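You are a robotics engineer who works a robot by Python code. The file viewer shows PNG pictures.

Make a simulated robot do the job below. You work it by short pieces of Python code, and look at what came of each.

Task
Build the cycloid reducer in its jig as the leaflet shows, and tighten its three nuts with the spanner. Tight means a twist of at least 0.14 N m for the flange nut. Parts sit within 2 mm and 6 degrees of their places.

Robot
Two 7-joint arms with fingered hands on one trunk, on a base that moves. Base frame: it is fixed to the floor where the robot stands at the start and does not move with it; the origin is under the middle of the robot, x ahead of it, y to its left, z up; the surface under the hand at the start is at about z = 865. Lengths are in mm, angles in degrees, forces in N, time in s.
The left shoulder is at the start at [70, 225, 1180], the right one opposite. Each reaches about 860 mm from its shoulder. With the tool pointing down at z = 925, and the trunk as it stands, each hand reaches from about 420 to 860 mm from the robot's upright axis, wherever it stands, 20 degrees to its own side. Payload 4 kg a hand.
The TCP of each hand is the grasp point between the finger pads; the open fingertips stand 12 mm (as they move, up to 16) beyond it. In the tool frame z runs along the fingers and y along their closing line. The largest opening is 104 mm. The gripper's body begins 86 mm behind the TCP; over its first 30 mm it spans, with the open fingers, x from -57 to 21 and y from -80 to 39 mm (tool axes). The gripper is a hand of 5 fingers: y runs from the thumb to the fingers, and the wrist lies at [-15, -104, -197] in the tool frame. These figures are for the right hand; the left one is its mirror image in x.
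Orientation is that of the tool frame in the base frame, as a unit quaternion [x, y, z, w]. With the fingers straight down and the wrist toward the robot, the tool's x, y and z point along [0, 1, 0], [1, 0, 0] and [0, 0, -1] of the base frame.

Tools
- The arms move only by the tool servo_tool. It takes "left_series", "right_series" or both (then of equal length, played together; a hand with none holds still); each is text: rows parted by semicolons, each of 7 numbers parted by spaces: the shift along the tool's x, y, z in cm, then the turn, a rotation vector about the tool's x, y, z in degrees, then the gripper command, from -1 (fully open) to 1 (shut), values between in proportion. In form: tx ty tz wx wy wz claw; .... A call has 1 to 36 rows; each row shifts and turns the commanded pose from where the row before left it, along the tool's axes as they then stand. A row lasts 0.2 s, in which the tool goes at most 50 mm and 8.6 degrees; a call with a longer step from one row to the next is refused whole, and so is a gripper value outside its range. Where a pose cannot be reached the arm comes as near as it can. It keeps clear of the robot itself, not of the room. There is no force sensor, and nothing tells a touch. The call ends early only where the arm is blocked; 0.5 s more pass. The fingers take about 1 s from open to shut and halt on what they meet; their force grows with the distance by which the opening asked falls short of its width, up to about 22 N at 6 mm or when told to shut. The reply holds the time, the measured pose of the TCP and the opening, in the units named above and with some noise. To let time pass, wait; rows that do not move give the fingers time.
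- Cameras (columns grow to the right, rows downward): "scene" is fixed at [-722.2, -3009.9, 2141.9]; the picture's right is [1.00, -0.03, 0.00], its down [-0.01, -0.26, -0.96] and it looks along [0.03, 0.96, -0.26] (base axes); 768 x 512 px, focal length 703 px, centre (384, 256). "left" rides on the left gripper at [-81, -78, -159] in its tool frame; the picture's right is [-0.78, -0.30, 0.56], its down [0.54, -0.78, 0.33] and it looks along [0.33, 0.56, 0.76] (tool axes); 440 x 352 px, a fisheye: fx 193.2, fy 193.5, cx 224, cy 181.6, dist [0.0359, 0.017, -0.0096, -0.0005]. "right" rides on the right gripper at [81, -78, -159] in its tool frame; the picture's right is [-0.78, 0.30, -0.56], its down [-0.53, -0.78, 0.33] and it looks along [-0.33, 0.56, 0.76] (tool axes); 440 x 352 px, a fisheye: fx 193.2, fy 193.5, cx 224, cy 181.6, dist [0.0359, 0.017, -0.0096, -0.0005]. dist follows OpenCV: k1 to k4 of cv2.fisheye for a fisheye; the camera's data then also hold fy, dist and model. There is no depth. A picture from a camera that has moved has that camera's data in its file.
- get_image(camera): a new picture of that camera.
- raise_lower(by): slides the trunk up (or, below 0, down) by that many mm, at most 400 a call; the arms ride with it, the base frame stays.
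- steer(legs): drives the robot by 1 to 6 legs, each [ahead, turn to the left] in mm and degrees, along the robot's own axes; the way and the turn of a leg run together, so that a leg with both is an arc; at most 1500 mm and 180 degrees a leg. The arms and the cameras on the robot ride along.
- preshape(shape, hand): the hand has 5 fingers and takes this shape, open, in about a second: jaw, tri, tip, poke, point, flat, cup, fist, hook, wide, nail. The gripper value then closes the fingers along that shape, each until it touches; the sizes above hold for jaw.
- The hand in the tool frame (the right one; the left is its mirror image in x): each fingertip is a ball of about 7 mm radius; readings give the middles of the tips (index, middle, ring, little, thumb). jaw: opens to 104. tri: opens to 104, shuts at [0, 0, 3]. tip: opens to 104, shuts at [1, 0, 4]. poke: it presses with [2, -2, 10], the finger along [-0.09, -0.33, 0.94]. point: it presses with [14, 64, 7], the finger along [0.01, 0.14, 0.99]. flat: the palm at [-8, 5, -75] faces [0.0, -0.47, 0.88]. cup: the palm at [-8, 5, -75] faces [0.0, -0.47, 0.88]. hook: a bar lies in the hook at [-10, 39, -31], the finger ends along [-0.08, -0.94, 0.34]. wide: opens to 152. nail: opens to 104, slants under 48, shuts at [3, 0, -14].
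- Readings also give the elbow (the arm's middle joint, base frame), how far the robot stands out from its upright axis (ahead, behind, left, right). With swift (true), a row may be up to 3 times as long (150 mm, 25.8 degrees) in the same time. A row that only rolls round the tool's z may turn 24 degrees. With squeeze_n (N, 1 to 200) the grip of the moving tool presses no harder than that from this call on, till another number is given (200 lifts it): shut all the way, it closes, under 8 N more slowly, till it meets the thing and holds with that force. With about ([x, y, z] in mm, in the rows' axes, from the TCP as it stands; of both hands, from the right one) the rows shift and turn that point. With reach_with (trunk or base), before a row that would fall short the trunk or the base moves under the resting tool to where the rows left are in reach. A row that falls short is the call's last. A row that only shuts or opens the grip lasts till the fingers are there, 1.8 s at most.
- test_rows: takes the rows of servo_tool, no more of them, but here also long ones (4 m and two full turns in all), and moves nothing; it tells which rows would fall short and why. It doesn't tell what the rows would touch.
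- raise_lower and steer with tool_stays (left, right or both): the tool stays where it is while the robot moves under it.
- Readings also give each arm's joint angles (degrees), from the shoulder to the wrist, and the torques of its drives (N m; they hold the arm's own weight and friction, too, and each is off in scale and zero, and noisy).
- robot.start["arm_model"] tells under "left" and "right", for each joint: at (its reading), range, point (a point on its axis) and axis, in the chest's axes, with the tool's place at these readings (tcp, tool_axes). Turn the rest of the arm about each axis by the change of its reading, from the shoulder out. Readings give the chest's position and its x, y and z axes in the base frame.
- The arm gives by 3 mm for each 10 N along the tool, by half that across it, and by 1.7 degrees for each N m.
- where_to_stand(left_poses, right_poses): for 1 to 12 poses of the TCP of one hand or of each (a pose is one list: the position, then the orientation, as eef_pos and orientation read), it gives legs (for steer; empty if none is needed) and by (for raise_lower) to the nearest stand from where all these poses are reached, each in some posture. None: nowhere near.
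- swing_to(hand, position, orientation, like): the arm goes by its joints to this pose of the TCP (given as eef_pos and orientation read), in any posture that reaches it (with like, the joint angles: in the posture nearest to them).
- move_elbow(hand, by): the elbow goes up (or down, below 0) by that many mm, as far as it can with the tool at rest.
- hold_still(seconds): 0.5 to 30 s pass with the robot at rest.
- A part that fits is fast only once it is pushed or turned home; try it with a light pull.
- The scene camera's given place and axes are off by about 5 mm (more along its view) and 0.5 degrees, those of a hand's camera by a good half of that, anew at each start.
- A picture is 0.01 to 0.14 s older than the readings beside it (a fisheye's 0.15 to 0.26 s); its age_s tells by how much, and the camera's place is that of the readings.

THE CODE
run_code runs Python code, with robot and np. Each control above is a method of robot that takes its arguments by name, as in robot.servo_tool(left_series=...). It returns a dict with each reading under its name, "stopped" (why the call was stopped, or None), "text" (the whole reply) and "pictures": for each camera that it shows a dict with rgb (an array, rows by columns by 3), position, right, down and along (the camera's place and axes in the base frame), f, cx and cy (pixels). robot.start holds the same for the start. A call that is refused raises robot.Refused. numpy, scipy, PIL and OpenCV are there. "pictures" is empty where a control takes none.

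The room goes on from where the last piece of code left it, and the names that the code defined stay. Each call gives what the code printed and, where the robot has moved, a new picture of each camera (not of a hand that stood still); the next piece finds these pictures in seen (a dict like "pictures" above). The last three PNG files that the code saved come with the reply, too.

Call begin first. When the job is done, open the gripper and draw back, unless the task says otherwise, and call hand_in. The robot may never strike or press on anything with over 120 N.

Request:
begin()

```text
The code runs in /workdir/runs/start0.
time_s: 0.0
left_eef_pos: [322.5, 473.7, 1171.5]
left_orientation: [0.707, 0.707, 0.0, 0.0]
left_opening: 103.5
left_shape: jaw
left_fingertips: [[-5.0, 58.0, 2.8], [10.7, 59.0, 3.2], [28.0, 59.7, -0.2], [42.3, 56.3, -18.5], [0.1, -59.3, 1.9]]
left_joint angles: [-6.3, 73.2, 65.0, 120.0, 89.3, -113.6, 15.9]
left_joint torques: [6.71, 17.95, 1.7, 0.29, -0.07, 0.94, -0.01]
left_elbow: [68.9, 545.8, 1102.6]
right_eef_pos: [499.8, 97.8, 1116.7]
right_orientation: [0.707, 0.707, 0.0, 0.0]
right_opening: 103.6
right_shape: jaw
right_fingertips: [[5.4, 58.6, 2.5], [-11.2, 59.4, 3.9], [-27.3, 59.0, -0.3], [-42.6, 57.5, -18.5], [0.3, -58.6, 1.9]]
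right_joint angles: [100.8, 2.7, -77.6, 93.8, -116.0, 101.6, -94.5]
right_joint torques: [20.45, -0.73, 10.31, -0.63, -0.85, -0.23, 0.35]
right_elbow: [395.1, -219.3, 1247.7]
trunk travel left (down, up): [-675.0, 265.0]
robot x, y, heading: [1.1, 0.2, 0.1]
stands out: [576.0, 270.0, 610.0, 308.0]
chest position: [0.2, 0.1, 1180.2]
chest axes: [[1.0, 0.0, -0.0002], [0.0, 1.0, -0.0002], [0.0002, 0.0002, 1.0]]
at 0 s; pictures: scene, right, left
```

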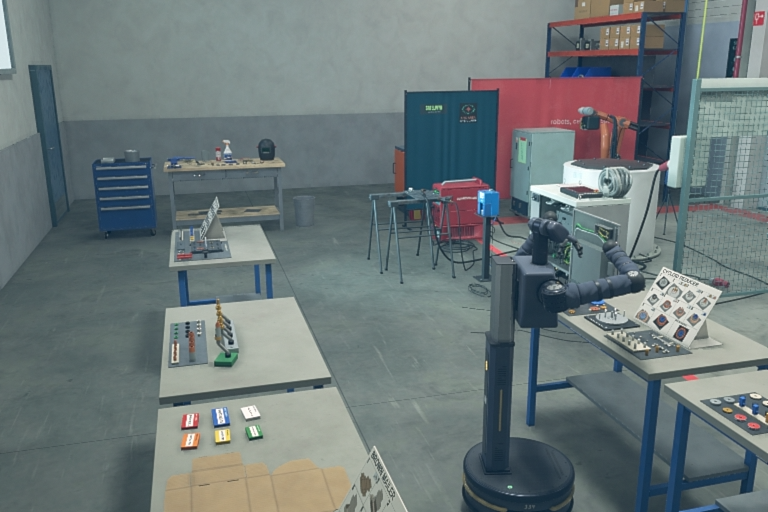

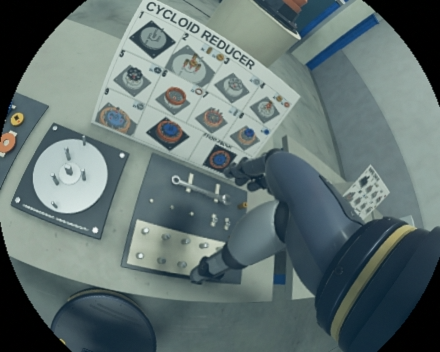

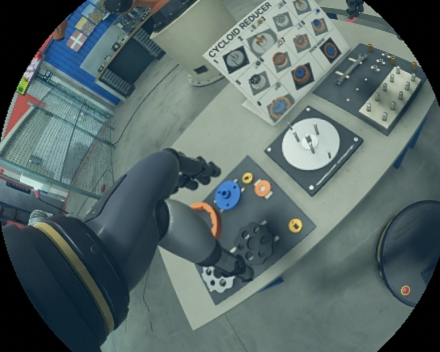

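```python
import numpy as np, cv2, json
from PIL import Image
print(robot.start.keys())
for k,v in robot.start['pictures'].items():
    print(k,{a:b for a,b in v.items() if a!='rgb'})
print(robot.start['arm_model'])
print(robot.start['text'])
def up(img,name,s=3,box=None):
    if box is not None:
        img=img[box[1]:box[3],box[0]:box[2]]
    Image.fromarray(cv2.resize(img,None,fx=s,fy=s,interpolation=cv2.INTER_CUBIC)).save(name)
P=robot.start['pictures']
up(P['right']['rgb'],'r.png',3)
up(P['left']['rgb'],'l.png',3)
up(P['scene']['rgb'],'s.png',5,(540,230,768,400))
```

```text
dict_keys(['stopped', 'text', 'time_s', 'left_eef_pos', 'left_orientation', 'left_opening', 'left_shape', 'left_fingertips', 'left_joint angles', 'left_joint torques', 'left_elbow', 'right_eef_pos', 'right_orientation', 'right_opening', 'right_shape', 'right_fingertips', 'right_joint angles', 'right_joint torques', 'right_elbow', 'trunk travel left (down, up)', 'robot x, y, heading', 'stands out', 'chest position', 'chest axes', 'pictures', 'arm_model'])
scene {'position': array([ -722.2, -3009.9,  2141.9]), 'right': array([ 0.9994, -0.034 ,  0.    ]), 'down': array([-0.009 , -0.2647, -0.9643]), 'along': array([ 0.0328,  0.9637, -0.2648]), 'f': 703.4, 'cx': 384.0, 'cy': 256.0, 'age_s': 0.024}
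right {'position': array([ 420.5,  178.1, 1276.2]), 'right': array([ 0.2975, -0.7761,  0.556 ]), 'down': array([-0.7763, -0.5356, -0.3324]), 'along': array([ 0.5557, -0.3327, -0.7618]), 'f': 193.2, 'cx': 224.0, 'cy': 181.6, 'fy': 193.5, 'dist': array([ 0.0359,  0.017 , -0.0096, -0.0005]), 'model': 'fisheye', 'age_s': 0.159}
left {'position': array([ 245.1,  392.3, 1330.3]), 'right': array([-0.2962, -0.7766, -0.556 ]), 'down': array([-0.7769,  0.5346, -0.3328]), 'along': array([ 0.5557,  0.3334, -0.7616]), 'f': 193.2, 'cx': 224.0, 'cy': 181.6, 'fy': 193.5, 'dist': array([ 0.0359,  0.017 , -0.0096, -0.0005]), 'model': 'fisheye', 'age_s': 0.181}
{'left': {'at': [-6.34, 73.21, 64.96, 119.97, 89.29, -113.55, 15.93], 'range': [[-66.0, 170.0], [-23.0, 147.0], [-147.0, 147.0], [2.0, 144.0], [-164.0, 164.0], [-115.0, 115.0], [-172.0, 172.0]], 'point': [[69.8, 154.7, 0.1], [69.8, 224.7, 0.1], [66.7, 319.5, -28.3], [69.6, 545.9, -78.2], [120.2, 540.1, 9.2], [217.8, 487.1, 188.4], [250.9, 487.0, 144.5]], 'axis': [[0.0, -1.0, -0.0002], [0.9939, 0.0, -0.1103], [0.0319, -0.9574, 0.2869], [0.8558, -0.1221, -0.5027], [-0.4632, 0.2517, -0.8497], [-0.2197, -0.9615, -0.165], [-0.6019, 0.0005, 0.7985]], 'slides': [False, False, False, False, False, False, False], 'tcp': [322.3, 472.0, -8.9], 'tool_axes': [[0.0006, 1.0, -0.0002], [1.0, -0.0006, 0.0001], [0.0001, -0.0002, -1.0]]}, 'right': {'at': [100.77, 2.68, -77.57, 93.78, -115.98, 101.64, -94.5], 'range': [[-66.0, 170.0], [-23.0, 147.0], [-147.0, 147.0], [2.0, 144.0], [-164.0, 164.0], [-115.0, 115.0], [-172.0, 172.0]], 'point': [[69.8, -155.3, 0.0], [69.8, -225.3, 0.0], [167.0, -229.9, 18.5], [393.7, -221.2, 66.1], [407.4, -124.0, 90.7], [394.7, 81.8, 134.4], [427.8, 81.8, 90.5]], 'axis': [[0.0, -1.0, -0.0002], [0.1871, 0.0002, -0.9823], [0.9813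, -0.0467, 0.1869], [-0.1926, -0.2152, 0.9574], [-0.0601, 0.9764, 0.2074], [-0.7961, 0.0784, -0.6], [0.6019, 0.0001, -0.7986]], 'slides': [False, False, False, False, False, False, False], 'tcp': [499.1, 96.9, -62.8], 'tool_axes': [[0.0, 1.0, 0.0001], [1.0, 0.0, 0.0001], [0.0001, 0.0001, -1.0]]}}
time_s: 0.0
left_eef_pos: [322.5, 473.7, 1171.5]
left_orientation: [0.707, 0.707, 0.0, 0.0]
left_opening: 103.5
left_shape: jaw
left_fingertips: [[-5.0, 58.0, 2.8], [10.7, 59.0, 3.2], [28.0, 59.7, -0.2], [42.3, 56.3, -18.5], [0.1, -59.3, 1.9]]
left_joint angles: [-6.3, 73.2, 65.0, 120.0, 89.3, -113.6, 15.9]
left_joint torques: [6.71, 17.95, 1.7, 0.29, -0.07, 0.94, -0.01]
left_elbow: [68.9, 545.8, 1102.6]
right_eef_pos: [499.8, 97.8, 1116.7]
right_orientation: [0.707, 0.707, 0.0, 0.0]
right_opening: 103.6
right_shape: jaw
right_fingertips: [[5.4, 58.6, 2.5], [-11.2, 59.4, 3.9], [-27.3, 59.0, -0.3], [-42.6, 57.5, -18.5], [0.3, -58.6, 1.9]]
right_joint angles: [100.8, 2.7, -77.6, 93.8, -116.0, 101.6, -94.5]
right_joint torques: [20.45, -0.73, 10.31, -0.63, -0.85, -0.23, 0.35]
right_elbow: [395.1, -219.3, 1247.7]
trunk travel left (down, up): [-675.0, 265.0]
robot x, y, heading: [1.1, 0.2, 0.1]
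stands out: [576.0, 270.0, 610.0, 308.0]
chest position: [0.2, 0.1, 1180.2]
chest axes: [[1.0, 0.0, -0.0002], [0.0, 1.0, -0.0002], [0.0002, 0.0002, 1.0]]
at 0 s; pictures: r.png, l.png, s.png
```

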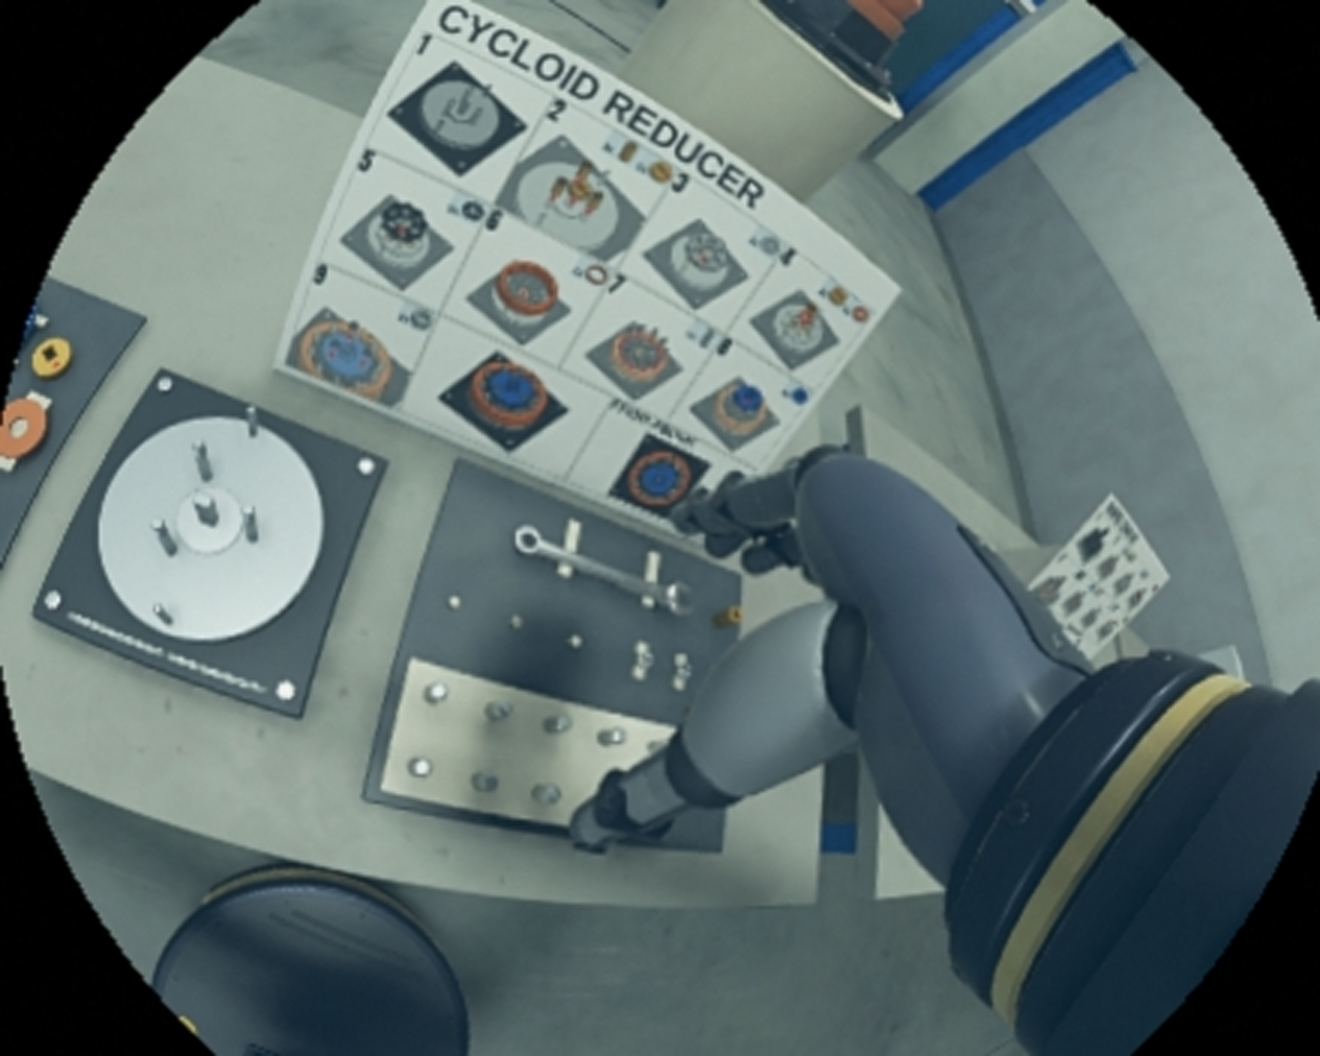

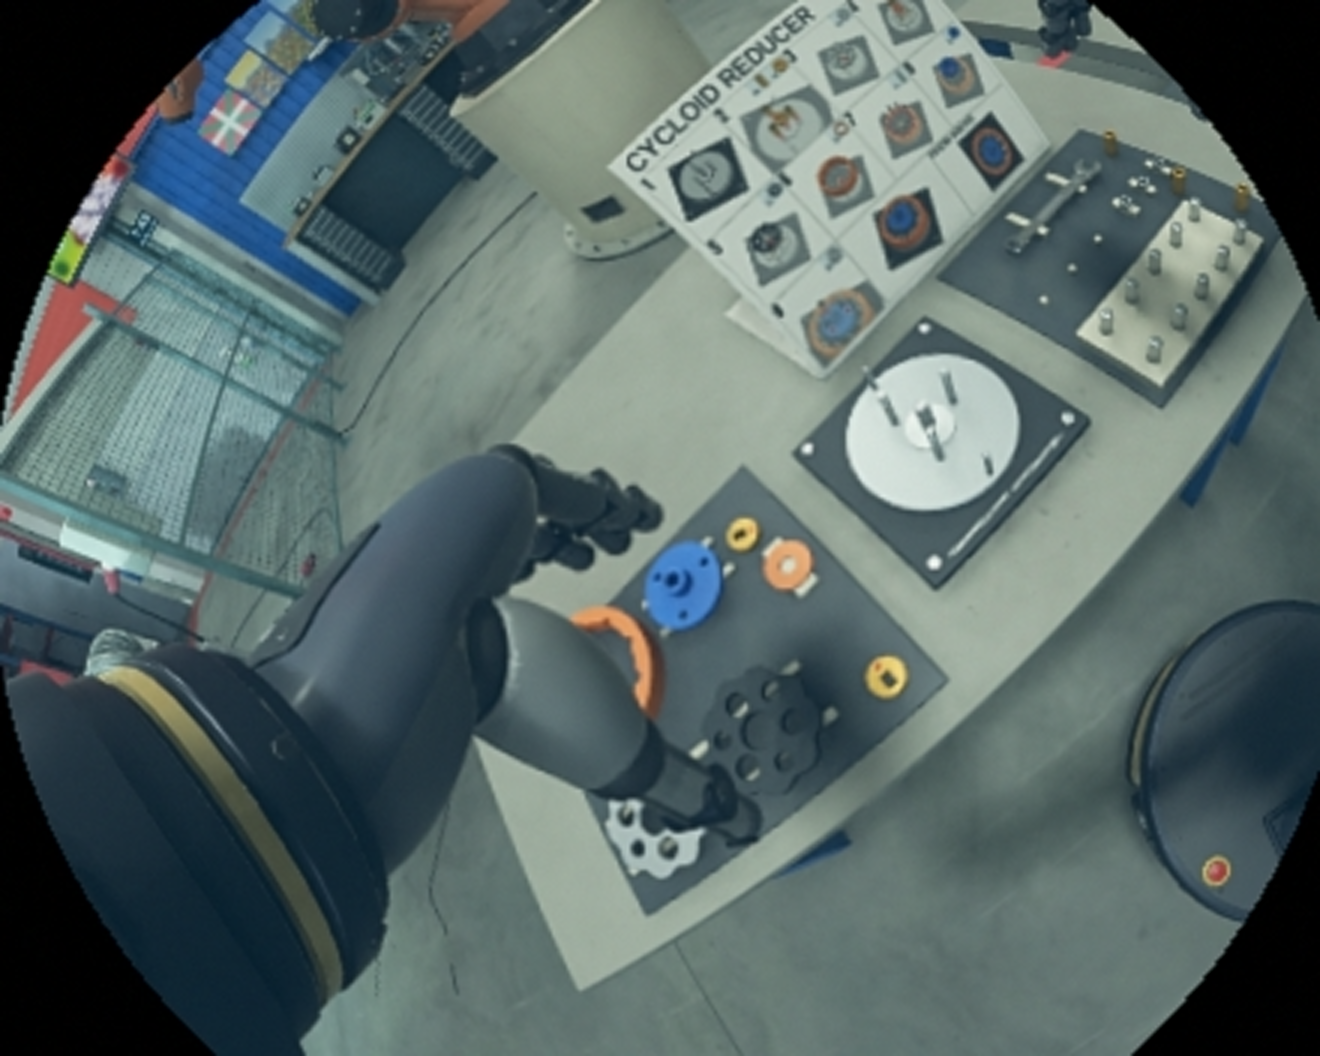

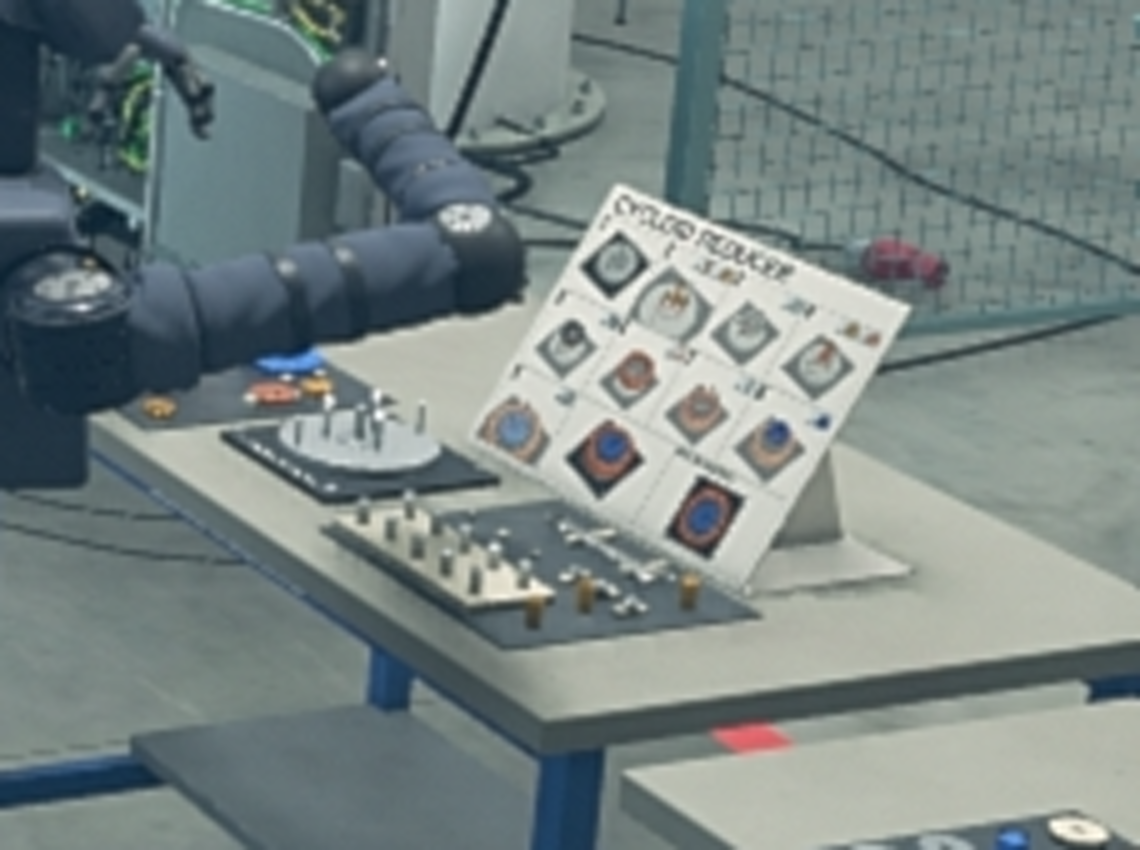

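```python
import time
lib = r'''
import numpy as np, cv2, time
from PIL import Image
from scipy.spatial.transform import Rotation as Rot
from scipy.optimize import least_squares
def up(img,name,s=3,box=None):
    if box is not None:
        img=img[max(0,box[1]):box[3],max(0,box[0]):box[2]]
    Image.fromarray(cv2.resize(img,None,fx=s,fy=s,interpolation=cv2.INTER_CUBIC)).save(name)
def camR(p): return np.array([p['right'],p['down'],p['along']],float)
def proj(p,X):
    X=np.asarray(X,float); c=(X-p['position'])@camR(p).T
    if p.get('model')=='fisheye':
        r=np.hypot(c[...,0],c[...,1]); th=np.arctan2(r,c[...,2]); k=p['dist']
        td=th*(1+k[0]*th**2+k[1]*th**4+k[2]*th**6+k[3]*th**8)
        s=td/np.maximum(r,1e-9)
        return np.stack([p['cx']+p['f']*c[...,0]*s,p['cy']+p['fy']*c[...,1]*s],-1)
    return np.stack([p['cx']+p['f']*c[...,0]/c[...,2],p['cy']+p['f']*c[...,1]/c[...,2]],-1)
def ray(p,uv):
    uv=np.asarray(uv,float)
    if p.get('model')=='fisheye':
        x=(uv[...,0]-p['cx'])/p['f']; y=(uv[...,1]-p['cy'])/p['fy']; td=np.hypot(x,y); th=td.copy(); k=p['dist']
        for i in range(20):
            th=td/(1+k[0]*th**2+k[1]*th**4+k[2]*th**6+k[3]*th**8)
        s=np.sin(th)/np.maximum(td,1e-9)
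        d=np.stack([x*s,y*s,np.cos(th)],-1)
    else:
        d=np.stack([(uv[...,0]-p['cx'])/p['f'],(uv[...,1]-p['cy'])/p['f'],np.ones(uv.shape[:-1])],-1)
    d=d@camR(p); return d/np.linalg.norm(d,axis=-1,keepdims=True)
def onz(p,uv,z):
    d=ray(p,uv); t=(z-p['position'][2])/d[...,2]; return p['position']+d*t[...,None]
def tri(obs):
    A=np.zeros((3,3));b=np.zeros(3)
    for p,uv in obs:
        d=ray(p,uv);M=np.eye(3)-np.outer(d,d);A+=M;b+=M@p['position']
    X=np.linalg.solve(A,b)
    return X,[np.round(proj(p,X)-uv,2) for p,uv in obs]
def plane(p,o,ex,ey,W,H,s):
    # picture of plane: origin o at the picture's centre, ex right, ey down, W x H mm, s px/mm
    u=(np.arange(int(W*s))+.5)/s-W/2; v=(np.arange(int(H*s))+.5)/s-H/2
    U,V=np.meshgrid(u,v); X=np.asarray(o,float)+U[...,None]*np.asarray(ex,float)+V[...,None]*np.asarray(ey,float)
    m=(proj(p,X)+PIXOFF).astype(np.float32)
    return cv2.remap(p['rgb'],m[...,0],m[...,1],cv2.INTER_CUBIC)
PIXOFF=0.0
def top(p,c,W,H,s,grid=None):
    # top view: up=+x, left=+y
    im=plane(p,c,[0,-1,0],[-1,0,0],W,H,s).copy()
    if grid:
        for y in np.arange(np.ceil((c[1]-W/2)/grid)*grid,c[1]+W/2,grid):
            u=int((c[1]+W/2-y)*s); cv2.line(im,(u,0),(u,8),(255,0,0),1); cv2.putText(im,'%d'%y,(u-12,20),0,0.35,(255,0,0),1)
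            for x in np.arange(np.ceil((c[0]-H/2)/grid)*grid,c[0]+H/2,grid):
                v=int((c[0]+H/2-x)*s); cv2.circle(im,(u,v),1,(255,0,0),-1)
        for x in np.arange(np.ceil((c[0]-H/2)/grid)*grid,c[0]+H/2,grid):
            v=int((c[0]+H/2-x)*s); cv2.line(im,(0,v),(8,v),(255,0,0),1); cv2.putText(im,'%d'%x,(10,v+4),0,0.35,(255,0,0),1)
    return im
def save(im,name): Image.fromarray(im).save(name)
def pin(p,X,fov,n=900,upv=(0,0,1)):
    # virtual pinhole view from the camera's place, toward X
    a=np.asarray(X,float)-p['position'];d=np.linalg.norm(a);a/=d
    r=np.cross(a,upv);r/=np.linalg.norm(r);dn=np.cross(a,r)
    W=2*d*np.tan(np.radians(fov/2))
    return plane(p,X,r,dn,W,W,(n+.5)/W)
'''
open('lib.py','w').write(lib); exec(lib)
save(top(P['right'],[560,200,865],1000,600,1.3,50),'r.png')
save(top(P['left'],[560,300,865],1000,600,1.3,50),'l.png')
```

```text
at 0 s; pictures: r.png, l.png
```

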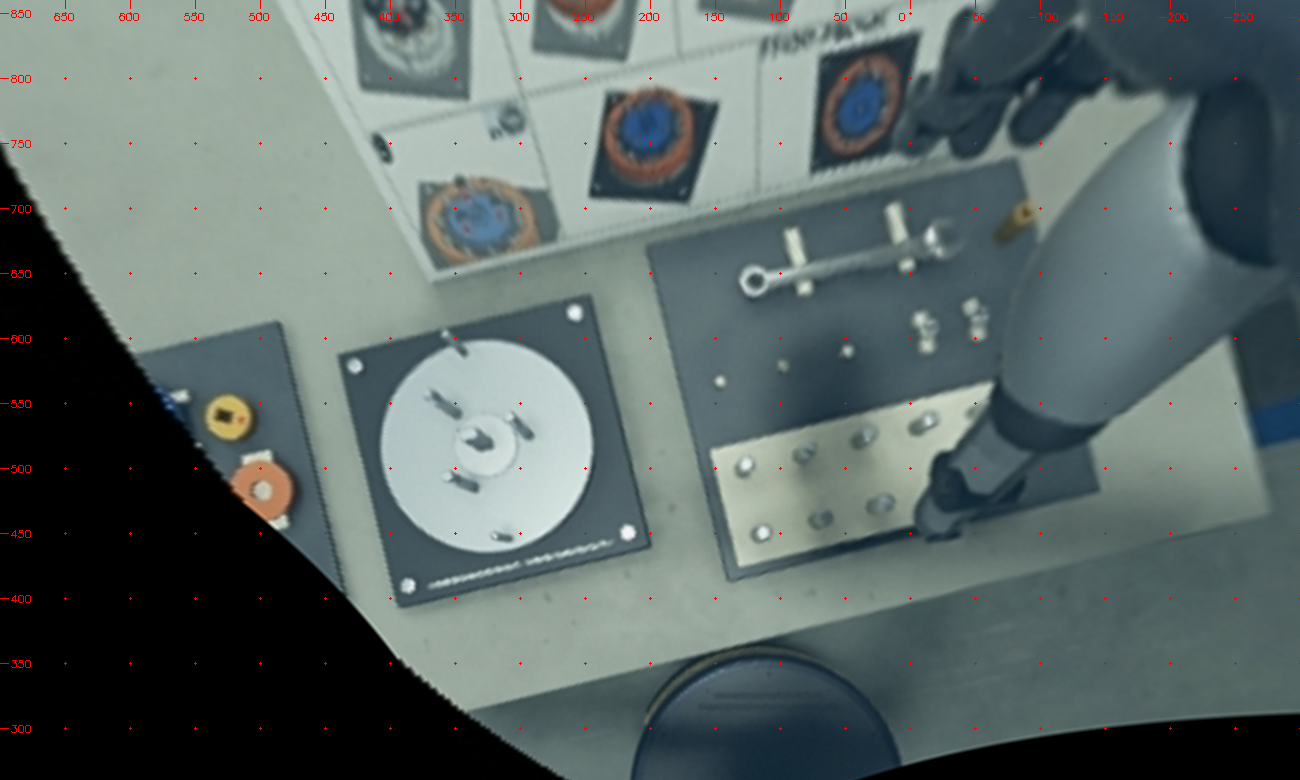

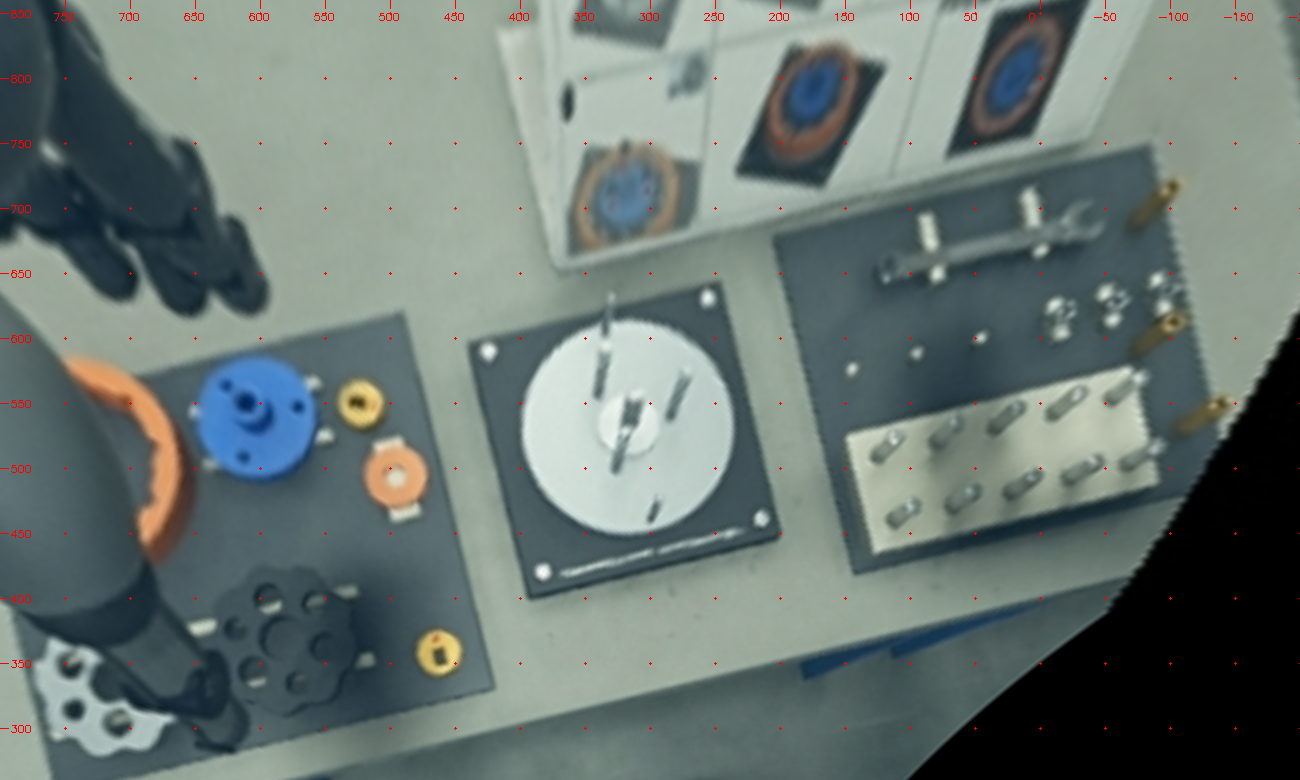

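```python
R_,L_,S_=P['right'],P['left'],P['scene']
def u3(u,v): return np.array([(u+.5)/3-.5,(v+.5)/3-.5])
def s5(u,v): return np.array([(u+.5)/5-.5+540,(v+.5)/5-.5+230])
print('BL',tri([(R_,u3(275,370)),(L_,u3(820,378))]))
print('BL',tri([(R_,u3(275,370)),(L_,u3(820,378)),(S_,s5(470,437))]))
print('TL',tri([(L_,u3(608,165)),(S_,s5(615,183))]))
print('TR',tri([(R_,u3(900,292)),(S_,s5(912,305))]))
print('BR',tri([(L_,u3(1052,145)),(S_,s5(742,595))]))
for a,b in [((165,384),(807,449)),((366,466),(924,327)),((286,690),(1068,418)),((53,599),(934,563)),((52,357),(742,534)),((454,602),(1043,300)),((516,622),(1072,268)),((575,641),(1098,239))]:
    print(tri([(R_,u3(*a)),(L_,u3(*b))]))
```

```text
BL (array([647.64587288, 370.06691052, 865.42140413]), [array([ 0.24, -2.45]), array([1.66, 0.85])])
BL (array([663.23070292, 369.44870437, 863.67301922]), [array([ 4.6 , -5.94]), array([-0.25, -1.94]), array([-4.28,  1.91])])
TL (array([ 822.58974568,  407.93283511, 1125.94488108]), [array([-2.41, -2.12]), array([-0.69,  1.69])])
TR (array([ 918.89783114,  -10.37981538, 1124.76961976]), [array([ 3.58, -4.3 ]), array([-1.35,  3.06])])
BR (array([771.29945791, -47.50297548, 863.04689625]), [array([-1.94, -2.99]), array([-2.06,  1.9 ])])
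(array([577.20147488, 422.19810585, 876.17704107]), [array([ 0.12, -1.48]), array([0.98, 0.52])])
(array([616.5600662 , 257.13248286, 877.67063026]), [array([ 0.06, -1.7 ]), array([1.17, 0.51])])
(array([451.89894217, 217.19671887, 878.00962114]), [array([-0.27, -1.57]), array([1.15, 0.29])])
(array([412.22554745, 381.17271063, 878.07669885]), [array([-0.1 , -1.45]), array([1.02, 0.43])])
(array([539.10447631, 517.70638328, 874.51188342]), [array([ 0.12, -1.5 ]), array([1.  , 0.56])])
(array([565.69462274, 148.5833769 , 874.30959375]), [array([-0.19, -1.64]), array([1.2 , 0.32])])
(array([575.70138209, 101.39215966, 877.2520103 ]), [array([-0.2 , -1.29]), array([0.96, 0.21])])
(array([586.7167758 ,  53.71041244, 877.41204669]), [array([-0.24, -1.21]), array([0.93, 0.16])])
at 0 s; pictures: none, as the robot has not moved
```

```python
lib2 = r'''
ST={'r':robot.start}
CMD={}; GR={'left':-1.0,'right':-1.0}
LOG=[]
def meas(h,r=None):
    r=r or ST['r']; return np.array(r[h+'_eef_pos'],float),Rot.from_quat(r[h+'_orientation']).as_matrix()
def upd(r):
    if 'left_eef_pos' in r: ST['r']=r
    if r.get('stopped'): print('STOPPED:',r['stopped'])
    return r
def sync(h=None):
    for k in ([h] if h else ['left','right']): CMD[k]=meas(k)
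R0=np.array([[0,1,0],[1,0,0],[0,0,-1.]])
def Rz(a): return Rot.from_euler('z',a,degrees=True).as_matrix()
def Rx(a): return Rot.from_euler('x',a,degrees=True).as_matrix()
def Ry(a): return Rot.from_euler('y',a,degrees=True).as_matrix()
def down(yaw,pitch=0,roll=0): return Rz(yaw)@R0@Rx(pitch)@Ry(roll)
def quat(R): return [float(x) for x in Rot.from_matrix(R).as_quat()]
def mkrows(start,ways,g0,step=30,astep=7):
    # ways: list of (pos,R,grip or None[,step])
    p,R=start; rows=[]; poses=[]; g=g0
    for w in ways:
        p1=np.asarray(w[0],float) if w[0] is not None else p; R1=w[1] if w[1] is not None else R
        g1=g if (len(w)<3 or w[2] is None) else w[2]; st=w[3] if len(w)>3 else step
        rv=Rot.from_matrix(R.T@R1).as_rotvec(); n=int(max(1,np.ceil(np.linalg.norm(p1-p)/st-1e-6),np.ceil(np.degrees(np.linalg.norm(rv))/astep-1e-6)))
        pa,Ra=p,R
        for i in range(1,n+1):
            pb=p+(p1-p)*i/n; Rb=R@Rot.from_rotvec(rv*i/n).as_matrix()
            rows.append(list(Ra.T@(pb-pa)/10)+list(np.degrees(rv/n))+[g1]); poses.append((pb,Rb)); pa,Ra=pb,Rb
        p,R,g=p1,R1,g1
    return rows,poses
def txt(rows): return '; '.join(' '.join('%.4f'%v for v in r) for r in rows)
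def path(h,ways,step=30,astep=7,**kw):
    rows,poses=mkrows(CMD[h],ways,GR[h],step,astep)
    for i in range(0,len(rows),36):
        rr=rows[i:i+36]
        r=upd(robot.servo_tool(**{h+'_series':txt(rr)},**kw))
        CMD[h]=poses[i+len(rr)-1]; GR[h]=rr[-1][6]
        if r.get('stopped'):
            print(r['text'][:600]); sync(h); raise RuntimeError('stopped')
    return r
def test(h,ways,step=45,astep=8):
    rows,poses=mkrows(CMD[h],ways,GR[h],step,astep)
    if len(rows)>36: rows,poses=mkrows(CMD[h],ways,GR[h],150,25)
    r=robot.test_rows(**{h+'_series':txt(rows)}); return r['text']
def go(h,p=None,R=None,g=None,step=30,astep=7,**kw): return path(h,[(p,R,g)],step,astep,**kw)
def rel(h,d,step=30,**kw): return go(h,CMD[h][0]+np.asarray(d,float),step=step,**kw)
def err(h):
    p,R=meas(h); return np.round(p-CMD[h][0],2),np.round(np.degrees(Rot.from_matrix(R@CMD[h][1].T).as_rotvec()),2)
def show(h):
    r=ST['r']; print(h,'pos',r[h+'_eef_pos'],'err',*err(h),'open',r[h+'_opening'],'q',r[h+'_joint angles'],'t',r['time_s'])
def snap(h,tag=None):
    r=robot.get_image(camera=h); p=r['pictures'][h]; p['r']={k:v for k,v in r.items() if k!='pictures'}; p['tag']=tag; p['cam']=h; p['cmd']=CMD.get(h); upd(r); LOG.append(p); return p
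'''
open('lib2.py','w').write(lib2); exec(lib2); sync()
r=robot.get_image(camera='right'); print(r.keys()); print(r['text'])
for i in range(5):
    r=robot.get_image(camera='right'); print(r.get('right_eef_pos'),r.get('right_orientation'),r['pictures']['right']['position'],r['pictures']['right']['along'],r.get('right_joint angles'))
```

```text
dict_keys(['stopped', 'text', 'taken', 'pictures'])
taken
None None [ 420.5  178.1 1276.2] [ 0.5557 -0.3327 -0.7618] None
None None [ 420.5  178.1 1276.2] [ 0.5557 -0.3327 -0.7618] None
None None [ 420.5  178.1 1276.2] [ 0.5557 -0.3327 -0.7618] None
None None [ 420.5  178.1 1276.2] [ 0.5557 -0.3327 -0.7618] None
None None [ 420.5  178.1 1276.2] [ 0.5557 -0.3327 -0.7618] None
at 0 s; pictures: none, as the robot has not moved
```

```python
a=robot.get_image(camera='right')['pictures']['right']['rgb'].astype(float); b=robot.get_image(camera='right')['pictures']['right']['rgb'].astype(float)
print('grain',(a-b)[100:250,50:200].std())
for i in range(6):
    r=upd(robot.hold_still(seconds=0.5)); p=robot.get_image(camera='right')['pictures']['right']
    print(r['time_s'],r['right_eef_pos'],r['right_orientation'],r['right_joint angles'],r['robot x, y, heading'],r['chest position'],p['position'],p['along'],r['right_joint torques'],r['right_opening'],r['right_fingertips'][0])
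```

```text
grain 3.712828689132081
0.5 [499.7, 97.8, 1116.8] [0.707, 0.707, 0.0, 0.0] [100.8, 2.7, -77.6, 93.8, -116.0, 101.6, -94.5] [1.1, 0.2, 0.1] [0.2, 0.1, 1180.2] [ 420.5  178.1 1276.3] [ 0.5557 -0.3327 -0.7618] [20.09, -0.75, 10.68, -0.73, -0.85, -0.19, 0.34] 103.6 [5.4, 58.6, 2.5]
1.0 [499.7, 97.8, 1116.8] [0.707, 0.707, 0.0, 0.0] [100.8, 2.7, -77.6, 93.8, -116.0, 101.6, -94.5] [1.1, 0.2, 0.1] [0.2, 0.1, 1180.2] [ 420.5  178.1 1276.2] [ 0.5558 -0.3327 -0.7618] [20.19, -0.78, 10.14, -0.39, -0.83, -0.19, 0.39] 103.6 [5.4, 58.6, 2.5]
1.5 [499.7, 97.8, 1116.8] [0.707, 0.707, 0.0, 0.0] [100.8, 2.7, -77.6, 93.8, -116.0, 101.6, -94.5] [1.1, 0.2, 0.1] [0.2, 0.1, 1180.2] [ 420.5  178.1 1276.2] [ 0.5557 -0.3327 -0.7618] [20.05, -0.6, 10.5, -0.51, -0.82, -0.26, 0.31] 103.6 [5.4, 58.6, 2.5]
2.0 [499.8, 97.8, 1116.8] [0.707, 0.707, 0.0, 0.0] [100.8, 2.7, -77.6, 93.8, -116.0, 101.6, -94.5] [1.1, 0.2, 0.1] [0.2, 0.1, 1180.2] [ 420.5  178.1 1276.2] [ 0.5557 -0.3327 -0.7618] [20.38, -0.45, 10.29, -0.59, -0.87, -0.21, 0.32] 103.6 [5.4, 58.6, 2.5]
2.5 [499.8, 97.8, 1116.8] [0.707, 0.707, 0.0, 0.0] [100.8, 2.7, -77.6, 93.8, -116.0, 101.6, -94.5] [1.1, 0.2, 0.1] [0.2, 0.1, 1180.2] [ 420.5  178.1 1276.2] [ 0.5557 -0.3327 -0.7618] [20.11, -1.07, 10.8, -0.79, -0.85, -0.19, 0.38] 103.6 [5.4, 58.6, 2.5]
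3.1 [499.7, 97.8, 1116.8] [0.707, 0.707, 0.0, 0.0] [100.8, 2.7, -77.6, 93.8, -116.0, 101.6, -94.5] [1.1, 0.2, 0.1] [0.1, 0.1, 1180.2] [ 420.5  178.1 1276.2] [ 0.5557 -0.3327 -0.7618] [20.56, -1.02, 10.24, -0.32, -0.83, -0.25, 0.41] 103.6 [5.4, 58.6, 2.5]
at 3 s; pictures: scene
```

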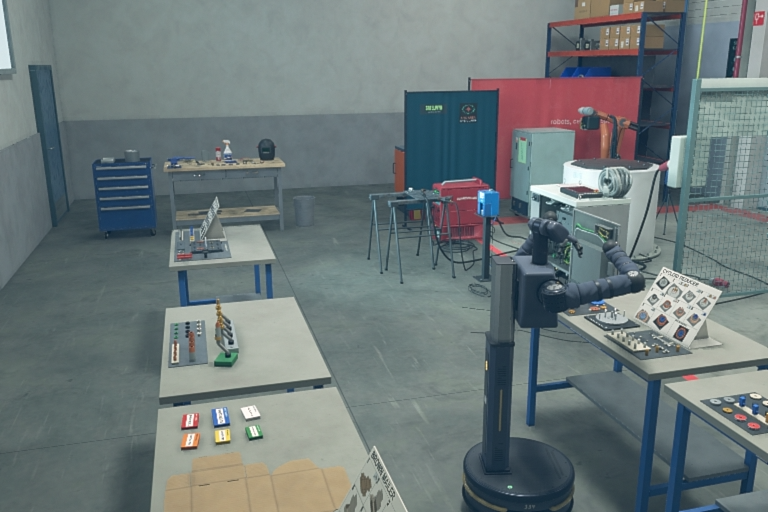

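```python
lib3=r'''
def snap(h,tag=None,n=1):
    ims=[]
    for i in range(n):
        r=robot.get_image(camera=h); p=r['pictures'][h]; ims.append(p['rgb'].astype(np.float32))
    p['rgb']=np.clip(np.mean(ims,0)+.5,0,255).astype(np.uint8)
    p['r']={k:v for k,v in ST['r'].items() if k!='pictures'}; p['tag']=tag; p['cam']=h; p['cmd']=CMD.get(h); LOG.append(p); return p
'''
exec(lib3); open('lib2.py','a').write(lib3)
r=upd(robot.steer(legs=[[0,-40],[-233,0],[0,54]])); print(r['text'])
```

```text
time_s: 9.2
left_eef_pos: [26.5, 686.1, 1170.3]
left_orientation: [0.621, 0.784, 0.0, 0.0]
left_opening: 103.5
left_shape: jaw
left_fingertips: [[-5.0, 58.0, 2.8], [10.7, 59.0, 3.2], [28.0, 59.7, -0.2], [42.3, 56.3, -18.5], [0.1, -59.3, 1.9]]
left_joint angles: [-6.2, 73.2, 64.8, 120.0, 89.3, -113.6, 16.0]
left_joint torques: [6.03, 18.33, 1.3, -0.03, -0.07, 0.94, -0.05]
left_elbow: [-235.6, 699.1, 1100.4]
right_eef_pos: [286.7, 361.5, 1116.4]
right_orientation: [0.62, 0.785, 0.0, 0.0]
right_opening: 103.6
right_shape: jaw
right_fingertips: [[5.4, 58.6, 2.5], [-11.2, 59.4, 3.9], [-27.3, 59.0, -0.3], [-42.6, 57.5, -18.5], [0.3, -58.6, 1.9]]
right_joint angles: [100.8, 2.7, -77.6, 93.8, -115.9, 101.6, -94.5]
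right_joint torques: [19.79, -0.46, 10.18, -0.6, -0.84, -0.28, 0.36]
right_elbow: [254.3, 28.4, 1248.4]
trunk travel left (down, up): [-675.0, 265.0]
robot x, y, heading: [-174.8, 149.0, 13.2]
stands out: [576.0, 270.0, 610.0, 308.0]
chest position: [-175.2, 150.3, 1181.0]
chest axes: [[0.9729, 0.2312, -0.0003], [-0.2312, 0.9729, 0.0002], [0.0004, -0.0001, 1.0]]
at 9 s; pictures: scene, right, left
```

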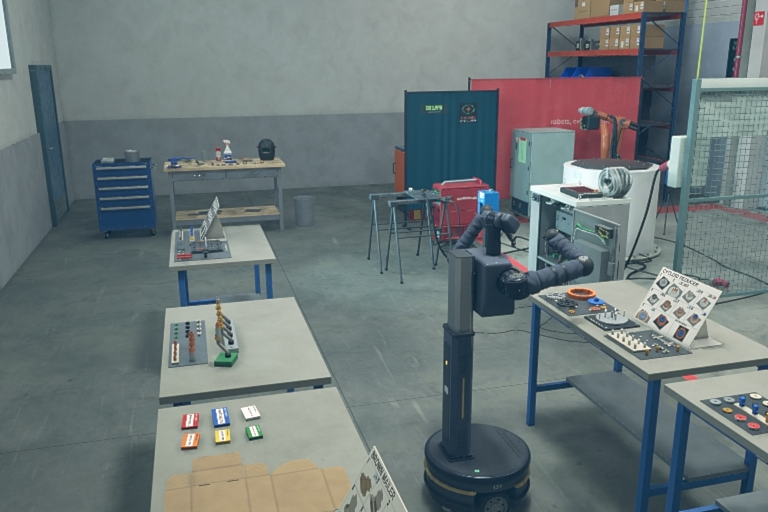

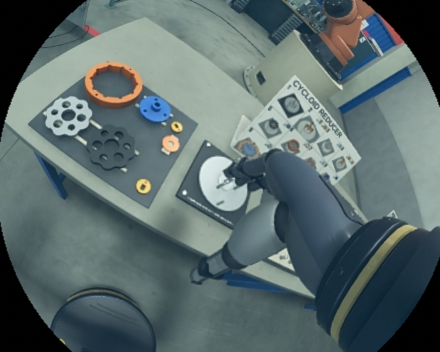

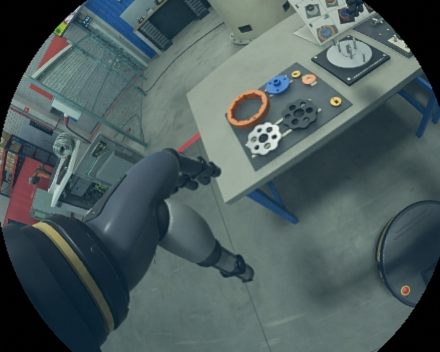

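```python
r=upd(robot.steer(legs=[[125,0]])); print(r['robot x, y, heading'])
lib4=r'''
TO=np.array([517.,325.,0]); TR=Rz(14.0)
def toT(p): return (np.asarray(p,float)-TO)@TR
def toB(p): return np.asarray(p,float)@TR.T+TO
def meas(h,r=None):
    r=r or ST['r']; return toT(r[h+'_eef_pos']),TR.T@Rot.from_quat(r[h+'_orientation']).as_matrix()
def conv(p):
    p=dict(p); p['position']=toT(p['position'])
    for k in ('right','down','along'): p[k]=np.asarray(p[k])@TR
    return p
def snap(h,tag=None,n=1):
    ims=[]
    for i in range(n):
        r=robot.get_image(camera=h); p=r['pictures'][h]; ims.append(p['rgb'].astype(np.float32))
    p=conv(p); p['rgb']=np.clip(np.mean(ims,0)+.5,0,255).astype(np.uint8)
    p['r']={k:v for k,v in ST['r'].items() if k!='pictures'}; p['tag']=tag; p['cam']=h; p['cmd']=CMD.get(h); p['id']=len(LOG); LOG.append(p); return p
def show(h):
    r=ST['r']; print(h,'pos',np.round(meas(h)[0],1),'err',*err(h),'open',r[h+'_opening'],'q',r[h+'_joint angles'],'t',r['time_s'])
def swing(h,p,R,like=None):
    kw={} if like is None else {'like':[float(x) for x in like]}
    r=upd(robot.swing_to(hand=h,position=[float(x) for x in toB(p)],orientation=quat(TR@R),**kw)); sync(h); return r
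AM=robot.start['arm_model']
def chest(r=None):
    r=r or ST['r']; return toT(r['chest position']),TR.T@np.array(r['chest axes']).T
def fk(h,q,ch=None,full=False):
    m=AM[h]; R=np.eye(3); t=np.zeros(3); pts=[]; axs=[]
    for i in range(7):
        a=np.array(m['axis'][i]); a=a/np.linalg.norm(a); o=np.array(m['point'][i])
        pts.append(R@o+t); axs.append(R@a)
        Ri=Rot.from_rotvec(a*np.radians(q[i]-m['at'][i])).as_matrix()
        t=t+R@(o-Ri@o); R=R@Ri
    cp,cR=ch or chest()
    p=cp+cR@(R@np.array(m['tcp'])+t); Rt=cR@R@np.array(m['tool_axes']).T
    if full: return p,Rt,np.array(pts)@cR.T+cp,np.array(axs)@cR.T
    return p,Rt
def ik(h,p,R,q0=None,ch=None,w=0.002):
    q0=np.array(q0 if q0 is not None else ST['r'][h+'_joint angles'],float); rg=np.array(AM[h]['range']); ch=ch or chest()
    mid=rg.mean(1); half=(rg[:,1]-rg[:,0])/2
    def f(q):
        a,b=fk(h,q,ch); return np.r_[a-p,Rot.from_matrix(b@R.T).as_rotvec()*300,w*(q-q0),1.0*((q-mid)/half)**4]
    s=least_squares(f,np.clip(q0,rg[:,0]+.1,rg[:,1]-.1),bounds=(rg[:,0],rg[:,1])); return np.round(s.x,1),round(float(np.linalg.norm(s.fun[:6])),2)
'''
exec(lib4); open('lib2.py','a').write(lib4); sync()
np.set_printoptions(suppress=True,precision=3,linewidth=170)
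for h in ('left','right'):
    show(h); print(fk(h,ST['r'][h+'_joint angles'])[0])
print(chest())
for h,s in (('left',1),('right',-1)):
  for yaw in (0,-30,-60,-90):
    for pos in ([0,0,900],[-80,400*s,890],[80,250*s,890]):
        print(h,yaw*s,pos,ik(h,np.array(pos,float),down(yaw*s),q0=[40,30,0,80,0,0,0]))
```

```text
[-59.8, 176.0, 13.1]
left pos [-261.   465.8 1170.6] err [0. 0. 0.] [0. 0. 0.] open 103.5 q [-6.2, 73.2, 64.8, 120.0, 89.3, -113.6, 16.0] t 10.8
[-261.99   466.404 1169.188]
right pos [ -89.6   89.1 1116.8] err [0. 0. 0.] [0. 0. 0.] open 103.8 q [100.8, 2.7, -77.6, 93.8, -115.9, 101.6, -94.5] t 10.8
[ -90.438   89.286 1115.25 ]
(array([-590.477,   -0.98 , 1179.   ]), array([[ 1.   ,  0.013,  0.002],
       [-0.013,  1.   ,  0.   ],
       [-0.002, -0.   ,  1.   ]]))
left 0 [0, 0, 900] (array([ 77.3,  19.2, -87.9,  93. ,  41.7, -79.6,  78.4]), 0.0)
left 0 [-80, 400, 890] (array([ 18. ,  75.7, -25.2, 111.1,  55.6, -56.5,  33.3]), 0.0)
left 0 [80, 250, 890] (array([ 57.9,  40.9, -55.4,  83.7,  43.3, -68.1,  36.9]), 0.0)
left -30 [0, 0, 900] (array([ 65.5,  23.8, -71.1,  93.1,  46.4, -68.6,  37. ]), 0.0)
left -30 [-80, 400, 890] (array([ 14.9,  71. , -15.6, 100.8,  81.9, -57.6, -16.6]), 0.0)
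left -30 [80, 250, 890] (array([ 55.5,  40. , -46.7,  75.4,  64.2, -63.6,  -7.3]), 0.0)
left -60 [0, 0, 900] (array([ 63.5,  23.5, -64.3,  84.4,  68.2, -64. ,  -6.9]), 0.0)
left -60 [-80, 400, 890] (array([ 30.8,  67.1, -27. ,  86.8, 100. , -72. , -55.7]), 0.0)
left -60 [80, 250, 890] (array([ 62.2,  35.7, -48.6,  57.9,  85.9, -71.9, -50.1]), 0.0)
left -90 [0, 0, 900] (array([ 67.7,  18.6, -64.9,  68.5,  90.7, -71.8, -48.4]), 0.0)
left -90 [-80, 400, 890] (array([-60.7, 130.4,  14.7,  72.1,  -5.3,  63.1,  61.5]), 0.01)
left -90 [80, 250, 890] (array([ 74.9,  23.3, -58.1,  25.3,  98. , -88.7, -91.8]), 0.01)
right 0 [0, 0, 900] (array([ 77.1,  16.7, -87.6,  91.1,  41.6, -79.3,  77.4]), 0.0)
right 0 [-80, -400, 890] (array([ 23.6,  72.6, -29.3, 110.4,  54.6, -58.7,  32.4]), 0.0)
right 0 [80, -250, 890] (array([ 58.8,  38.2, -56.1,  82.1,  42.9, -68.1,  36.4]), 0.0)
right 30 [0, 0, 900] (array([ 66. ,  21.2, -71.6,  91.2,  46.5, -68.3,  36.2]), 0.0)
right 30 [-80, -400, 890] (array([ 21.3,  69.1, -21.4, 100.1,  80.7, -58.6, -16.1]), 0.0)
right 30 [80, -250, 890] (array([ 56.8,  37.4, -47.7,  73.8,  63.7, -63.8,  -7.8]), 0.0)
right 60 [0, 0, 900] (array([ 64.3,  20.9, -65.2,  82.4,  68.5, -63.7,  -7.7]), 0.0)
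right 60 [-80, -400, 890] (array([ 35.5,  65.3, -31.6,  86.1,  99.4, -72.2, -55.3]), 0.0)
right 60 [80, -250, 890] (array([ 63.3,  32.8, -49.3,  55.8,  85.3, -72. , -50.7]), 0.0)
right 90 [0, 0, 900] (array([ 68.5,  15.8, -65.7,  66. ,  91. , -71.8, -49.4]), 0.0)
right 90 [-80, -400, 890] (array([-62.6, 132.5,  16.8,  71.2,  -5.1,  63.2,  62. ]), 0.01)
right 90 [80, -250, 890] (array([ 76.4,  18. , -54.2,  18.2,  93.2, -89.8, -94.9]), 0.02)
at 11 s; pictures: scene, right, left
```

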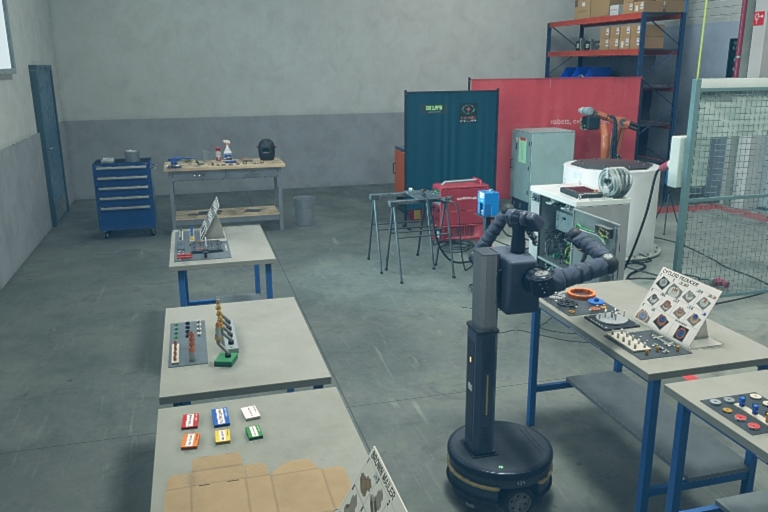

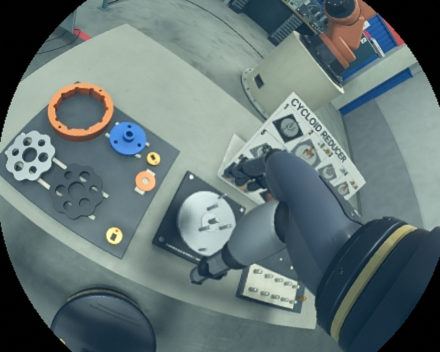

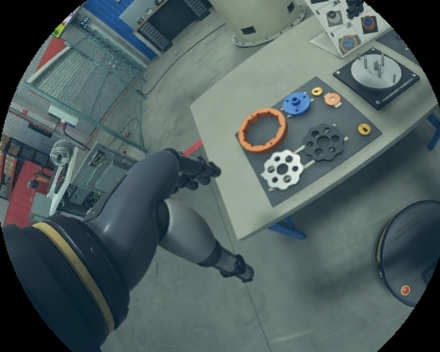

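```python
print(test('right',[([-120,-230,1130],down(10))]))
go('right',[-120,-230,1130],down(10),step=40); show('right')
qq=ik('right',np.array([-120,-230,1130.]),down(10),q0=[70,30,-60,100,50,-90,50]); print(qq)
```

```text
every row is in reach
right fingertips at the last pose, as now bent (base frame): [[506.0, 101.0, 1127.0], [514.0, 85.0, 1126.0], [521.0, 70.0, 1130.0], [525.0, 55.0, 1149.0], [402.0, 47.0, 1127.0]]
right pos [-122.1 -234.2 1129.8] err [-2.09 -4.22 -0.2 ] [ 0.16 -0.01  0.08] open 103.8 q [101.3, 63.9, -72.7, 123.2, -98.6, 85.7, -131.2] t 13.8
(array([111.9,  63.8, -85.3, 123. ,  83.3, -80.9,  50.3]), 0.0)
at 14 s; pictures: scene, right
```

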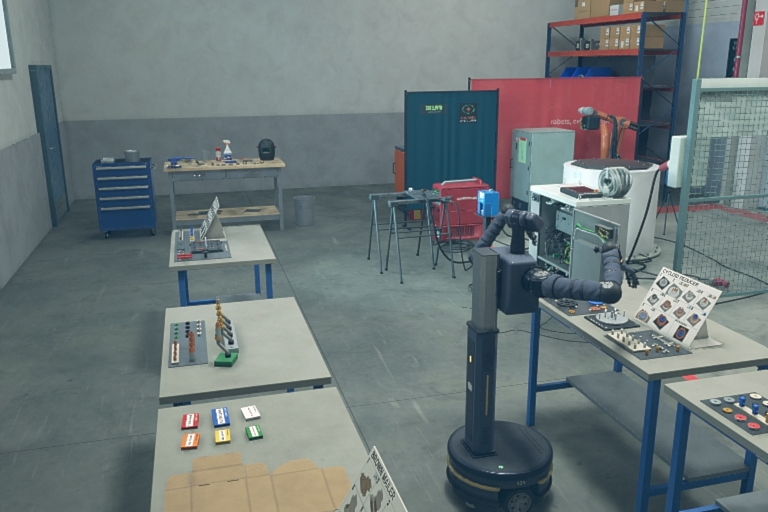

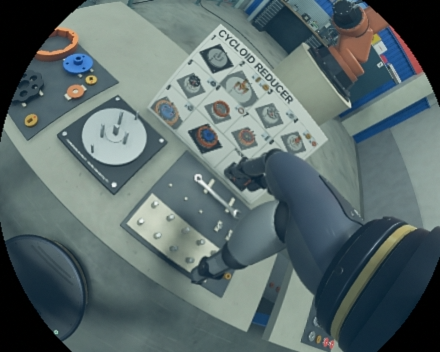

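```python
print(ST['r']['text'])
r=upd(robot.hold_still(seconds=1)); show('right'); print(r['robot x, y, heading'],r['chest position'],r['chest axes'])
for i in range(3):
    rel('right',[0,0,0]); show('right')
rel('right',[0,20,0]); show('right')
rel('right',[0,-20,0]); show('right')
r=ST['r'];print(r['robot x, y, heading'],r['chest position'],r['chest axes'])
```

```text
time_s: 13.8
left_eef_pos: [148.1, 714.0, 1171.0]
left_orientation: [0.621, 0.784, -0.001, 0.001]
left_opening: 103.5
left_shape: jaw
left_fingertips: [[-5.0, 58.0, 2.8], [10.7, 59.0, 3.2], [28.0, 59.7, -0.2], [42.3, 56.3, -18.5], [0.1, -59.3, 1.9]]
left_joint angles: [-6.2, 73.5, 64.9, 119.8, 89.5, -113.6, 16.1]
left_joint torques: [6.36, 18.15, 1.45, 0.16, -0.05, 0.91, -0.07]
left_elbow: [-115.8, 727.6, 1102.5]
right_eef_pos: [455.2, 68.2, 1129.8]
right_orientation: [0.544, 0.839, 0.001, -0.001]
right_opening: 103.8
right_shape: jaw
right_fingertips: [[5.4, 58.6, 2.5], [-11.2, 59.4, 3.9], [-27.3, 59.0, -0.3], [-42.6, 57.5, -18.5], [0.3, -58.6, 1.9]]
right_joint angles: [101.3, 63.9, -72.7, 123.2, -98.6, 85.7, -131.2]
right_joint torques: [13.6, -2.37, 10.04, -1.19, -0.56, -0.6, 0.3]
right_elbow: [280.9, -266.0, 1218.8]
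right joints allow a turn about the tool's z of: [320.0, -30.0]
trunk travel left (down, up): [-675.0, 265.0]
robot x, y, heading: [-59.9, 175.9, 13.1]
stands out: [552.0, 270.0, 611.0, 584.0]
chest position: [-57.1, 180.6, 1178.7]
chest axes: [[0.9734, 0.2292, -0.0003], [-0.2292, 0.9734, -0.0004], [0.0002, 0.0005, 1.0]]
right pos [-122.3 -234.6 1129.7] err [-2.28 -4.59 -0.3 ] [ 0.16 -0.01  0.08] open 103.8 q [101.3, 63.9, -72.7, 123.2, -98.6, 85.7, -131.2] t 14.8
[-59.9, 176.0, 13.1] [-57.1, 180.2, 1178.7] [[0.9734, 0.2292, -0.0001], [-0.2292, 0.9734, -0.0001], [0.0001, 0.0001, 1.0]]
right pos [-122.4 -234.6 1129.7] err [-2.38 -4.56 -0.3 ] [ 0.16 -0.01  0.08] open 103.8 q [101.3, 63.9, -72.7, 123.2, -98.6, 85.7, -131.2] t 15.0
right pos [-122.4 -234.6 1129.7] err [-2.38 -4.56 -0.3 ] [ 0.16 -0.01  0.08] open 103.8 q [101.3, 63.9, -72.7, 123.2, -98.6, 85.7, -131.2] t 15.3
right pos [-122.4 -234.6 1129.7] err [-2.38 -4.56 -0.3 ] [ 0.16 -0.01  0.08] open 103.8 q [101.3, 63.9, -72.7, 123.2, -98.6, 85.7, -131.2] t 15.6
right pos [-118.5 -215.1 1129.7] err [ 1.54 -5.13 -0.3 ] [ 0.16 -0.01  0.08] open 103.8 q [101.4, 60.3, -72.9, 123.2, -99.8, 86.6, -127.8] t 17.0
right pos [-118.2 -230.5 1129.8] err [ 1.84 -0.46 -0.2 ] [ 0.24 -0.09  0.08] open 103.8 q [100.9, 63.1, -72.4, 122.7, -99.1, 85.8, -130.9] t 17.7
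[-59.9, 176.0, 13.1] [-56.5, 179.7, 1177.2] [[0.9734, 0.2292, -0.0003], [-0.2292, 0.9734, -0.0002], [0.0002, 0.0002, 1.0]]
at 18 s; pictures: scene, right
```

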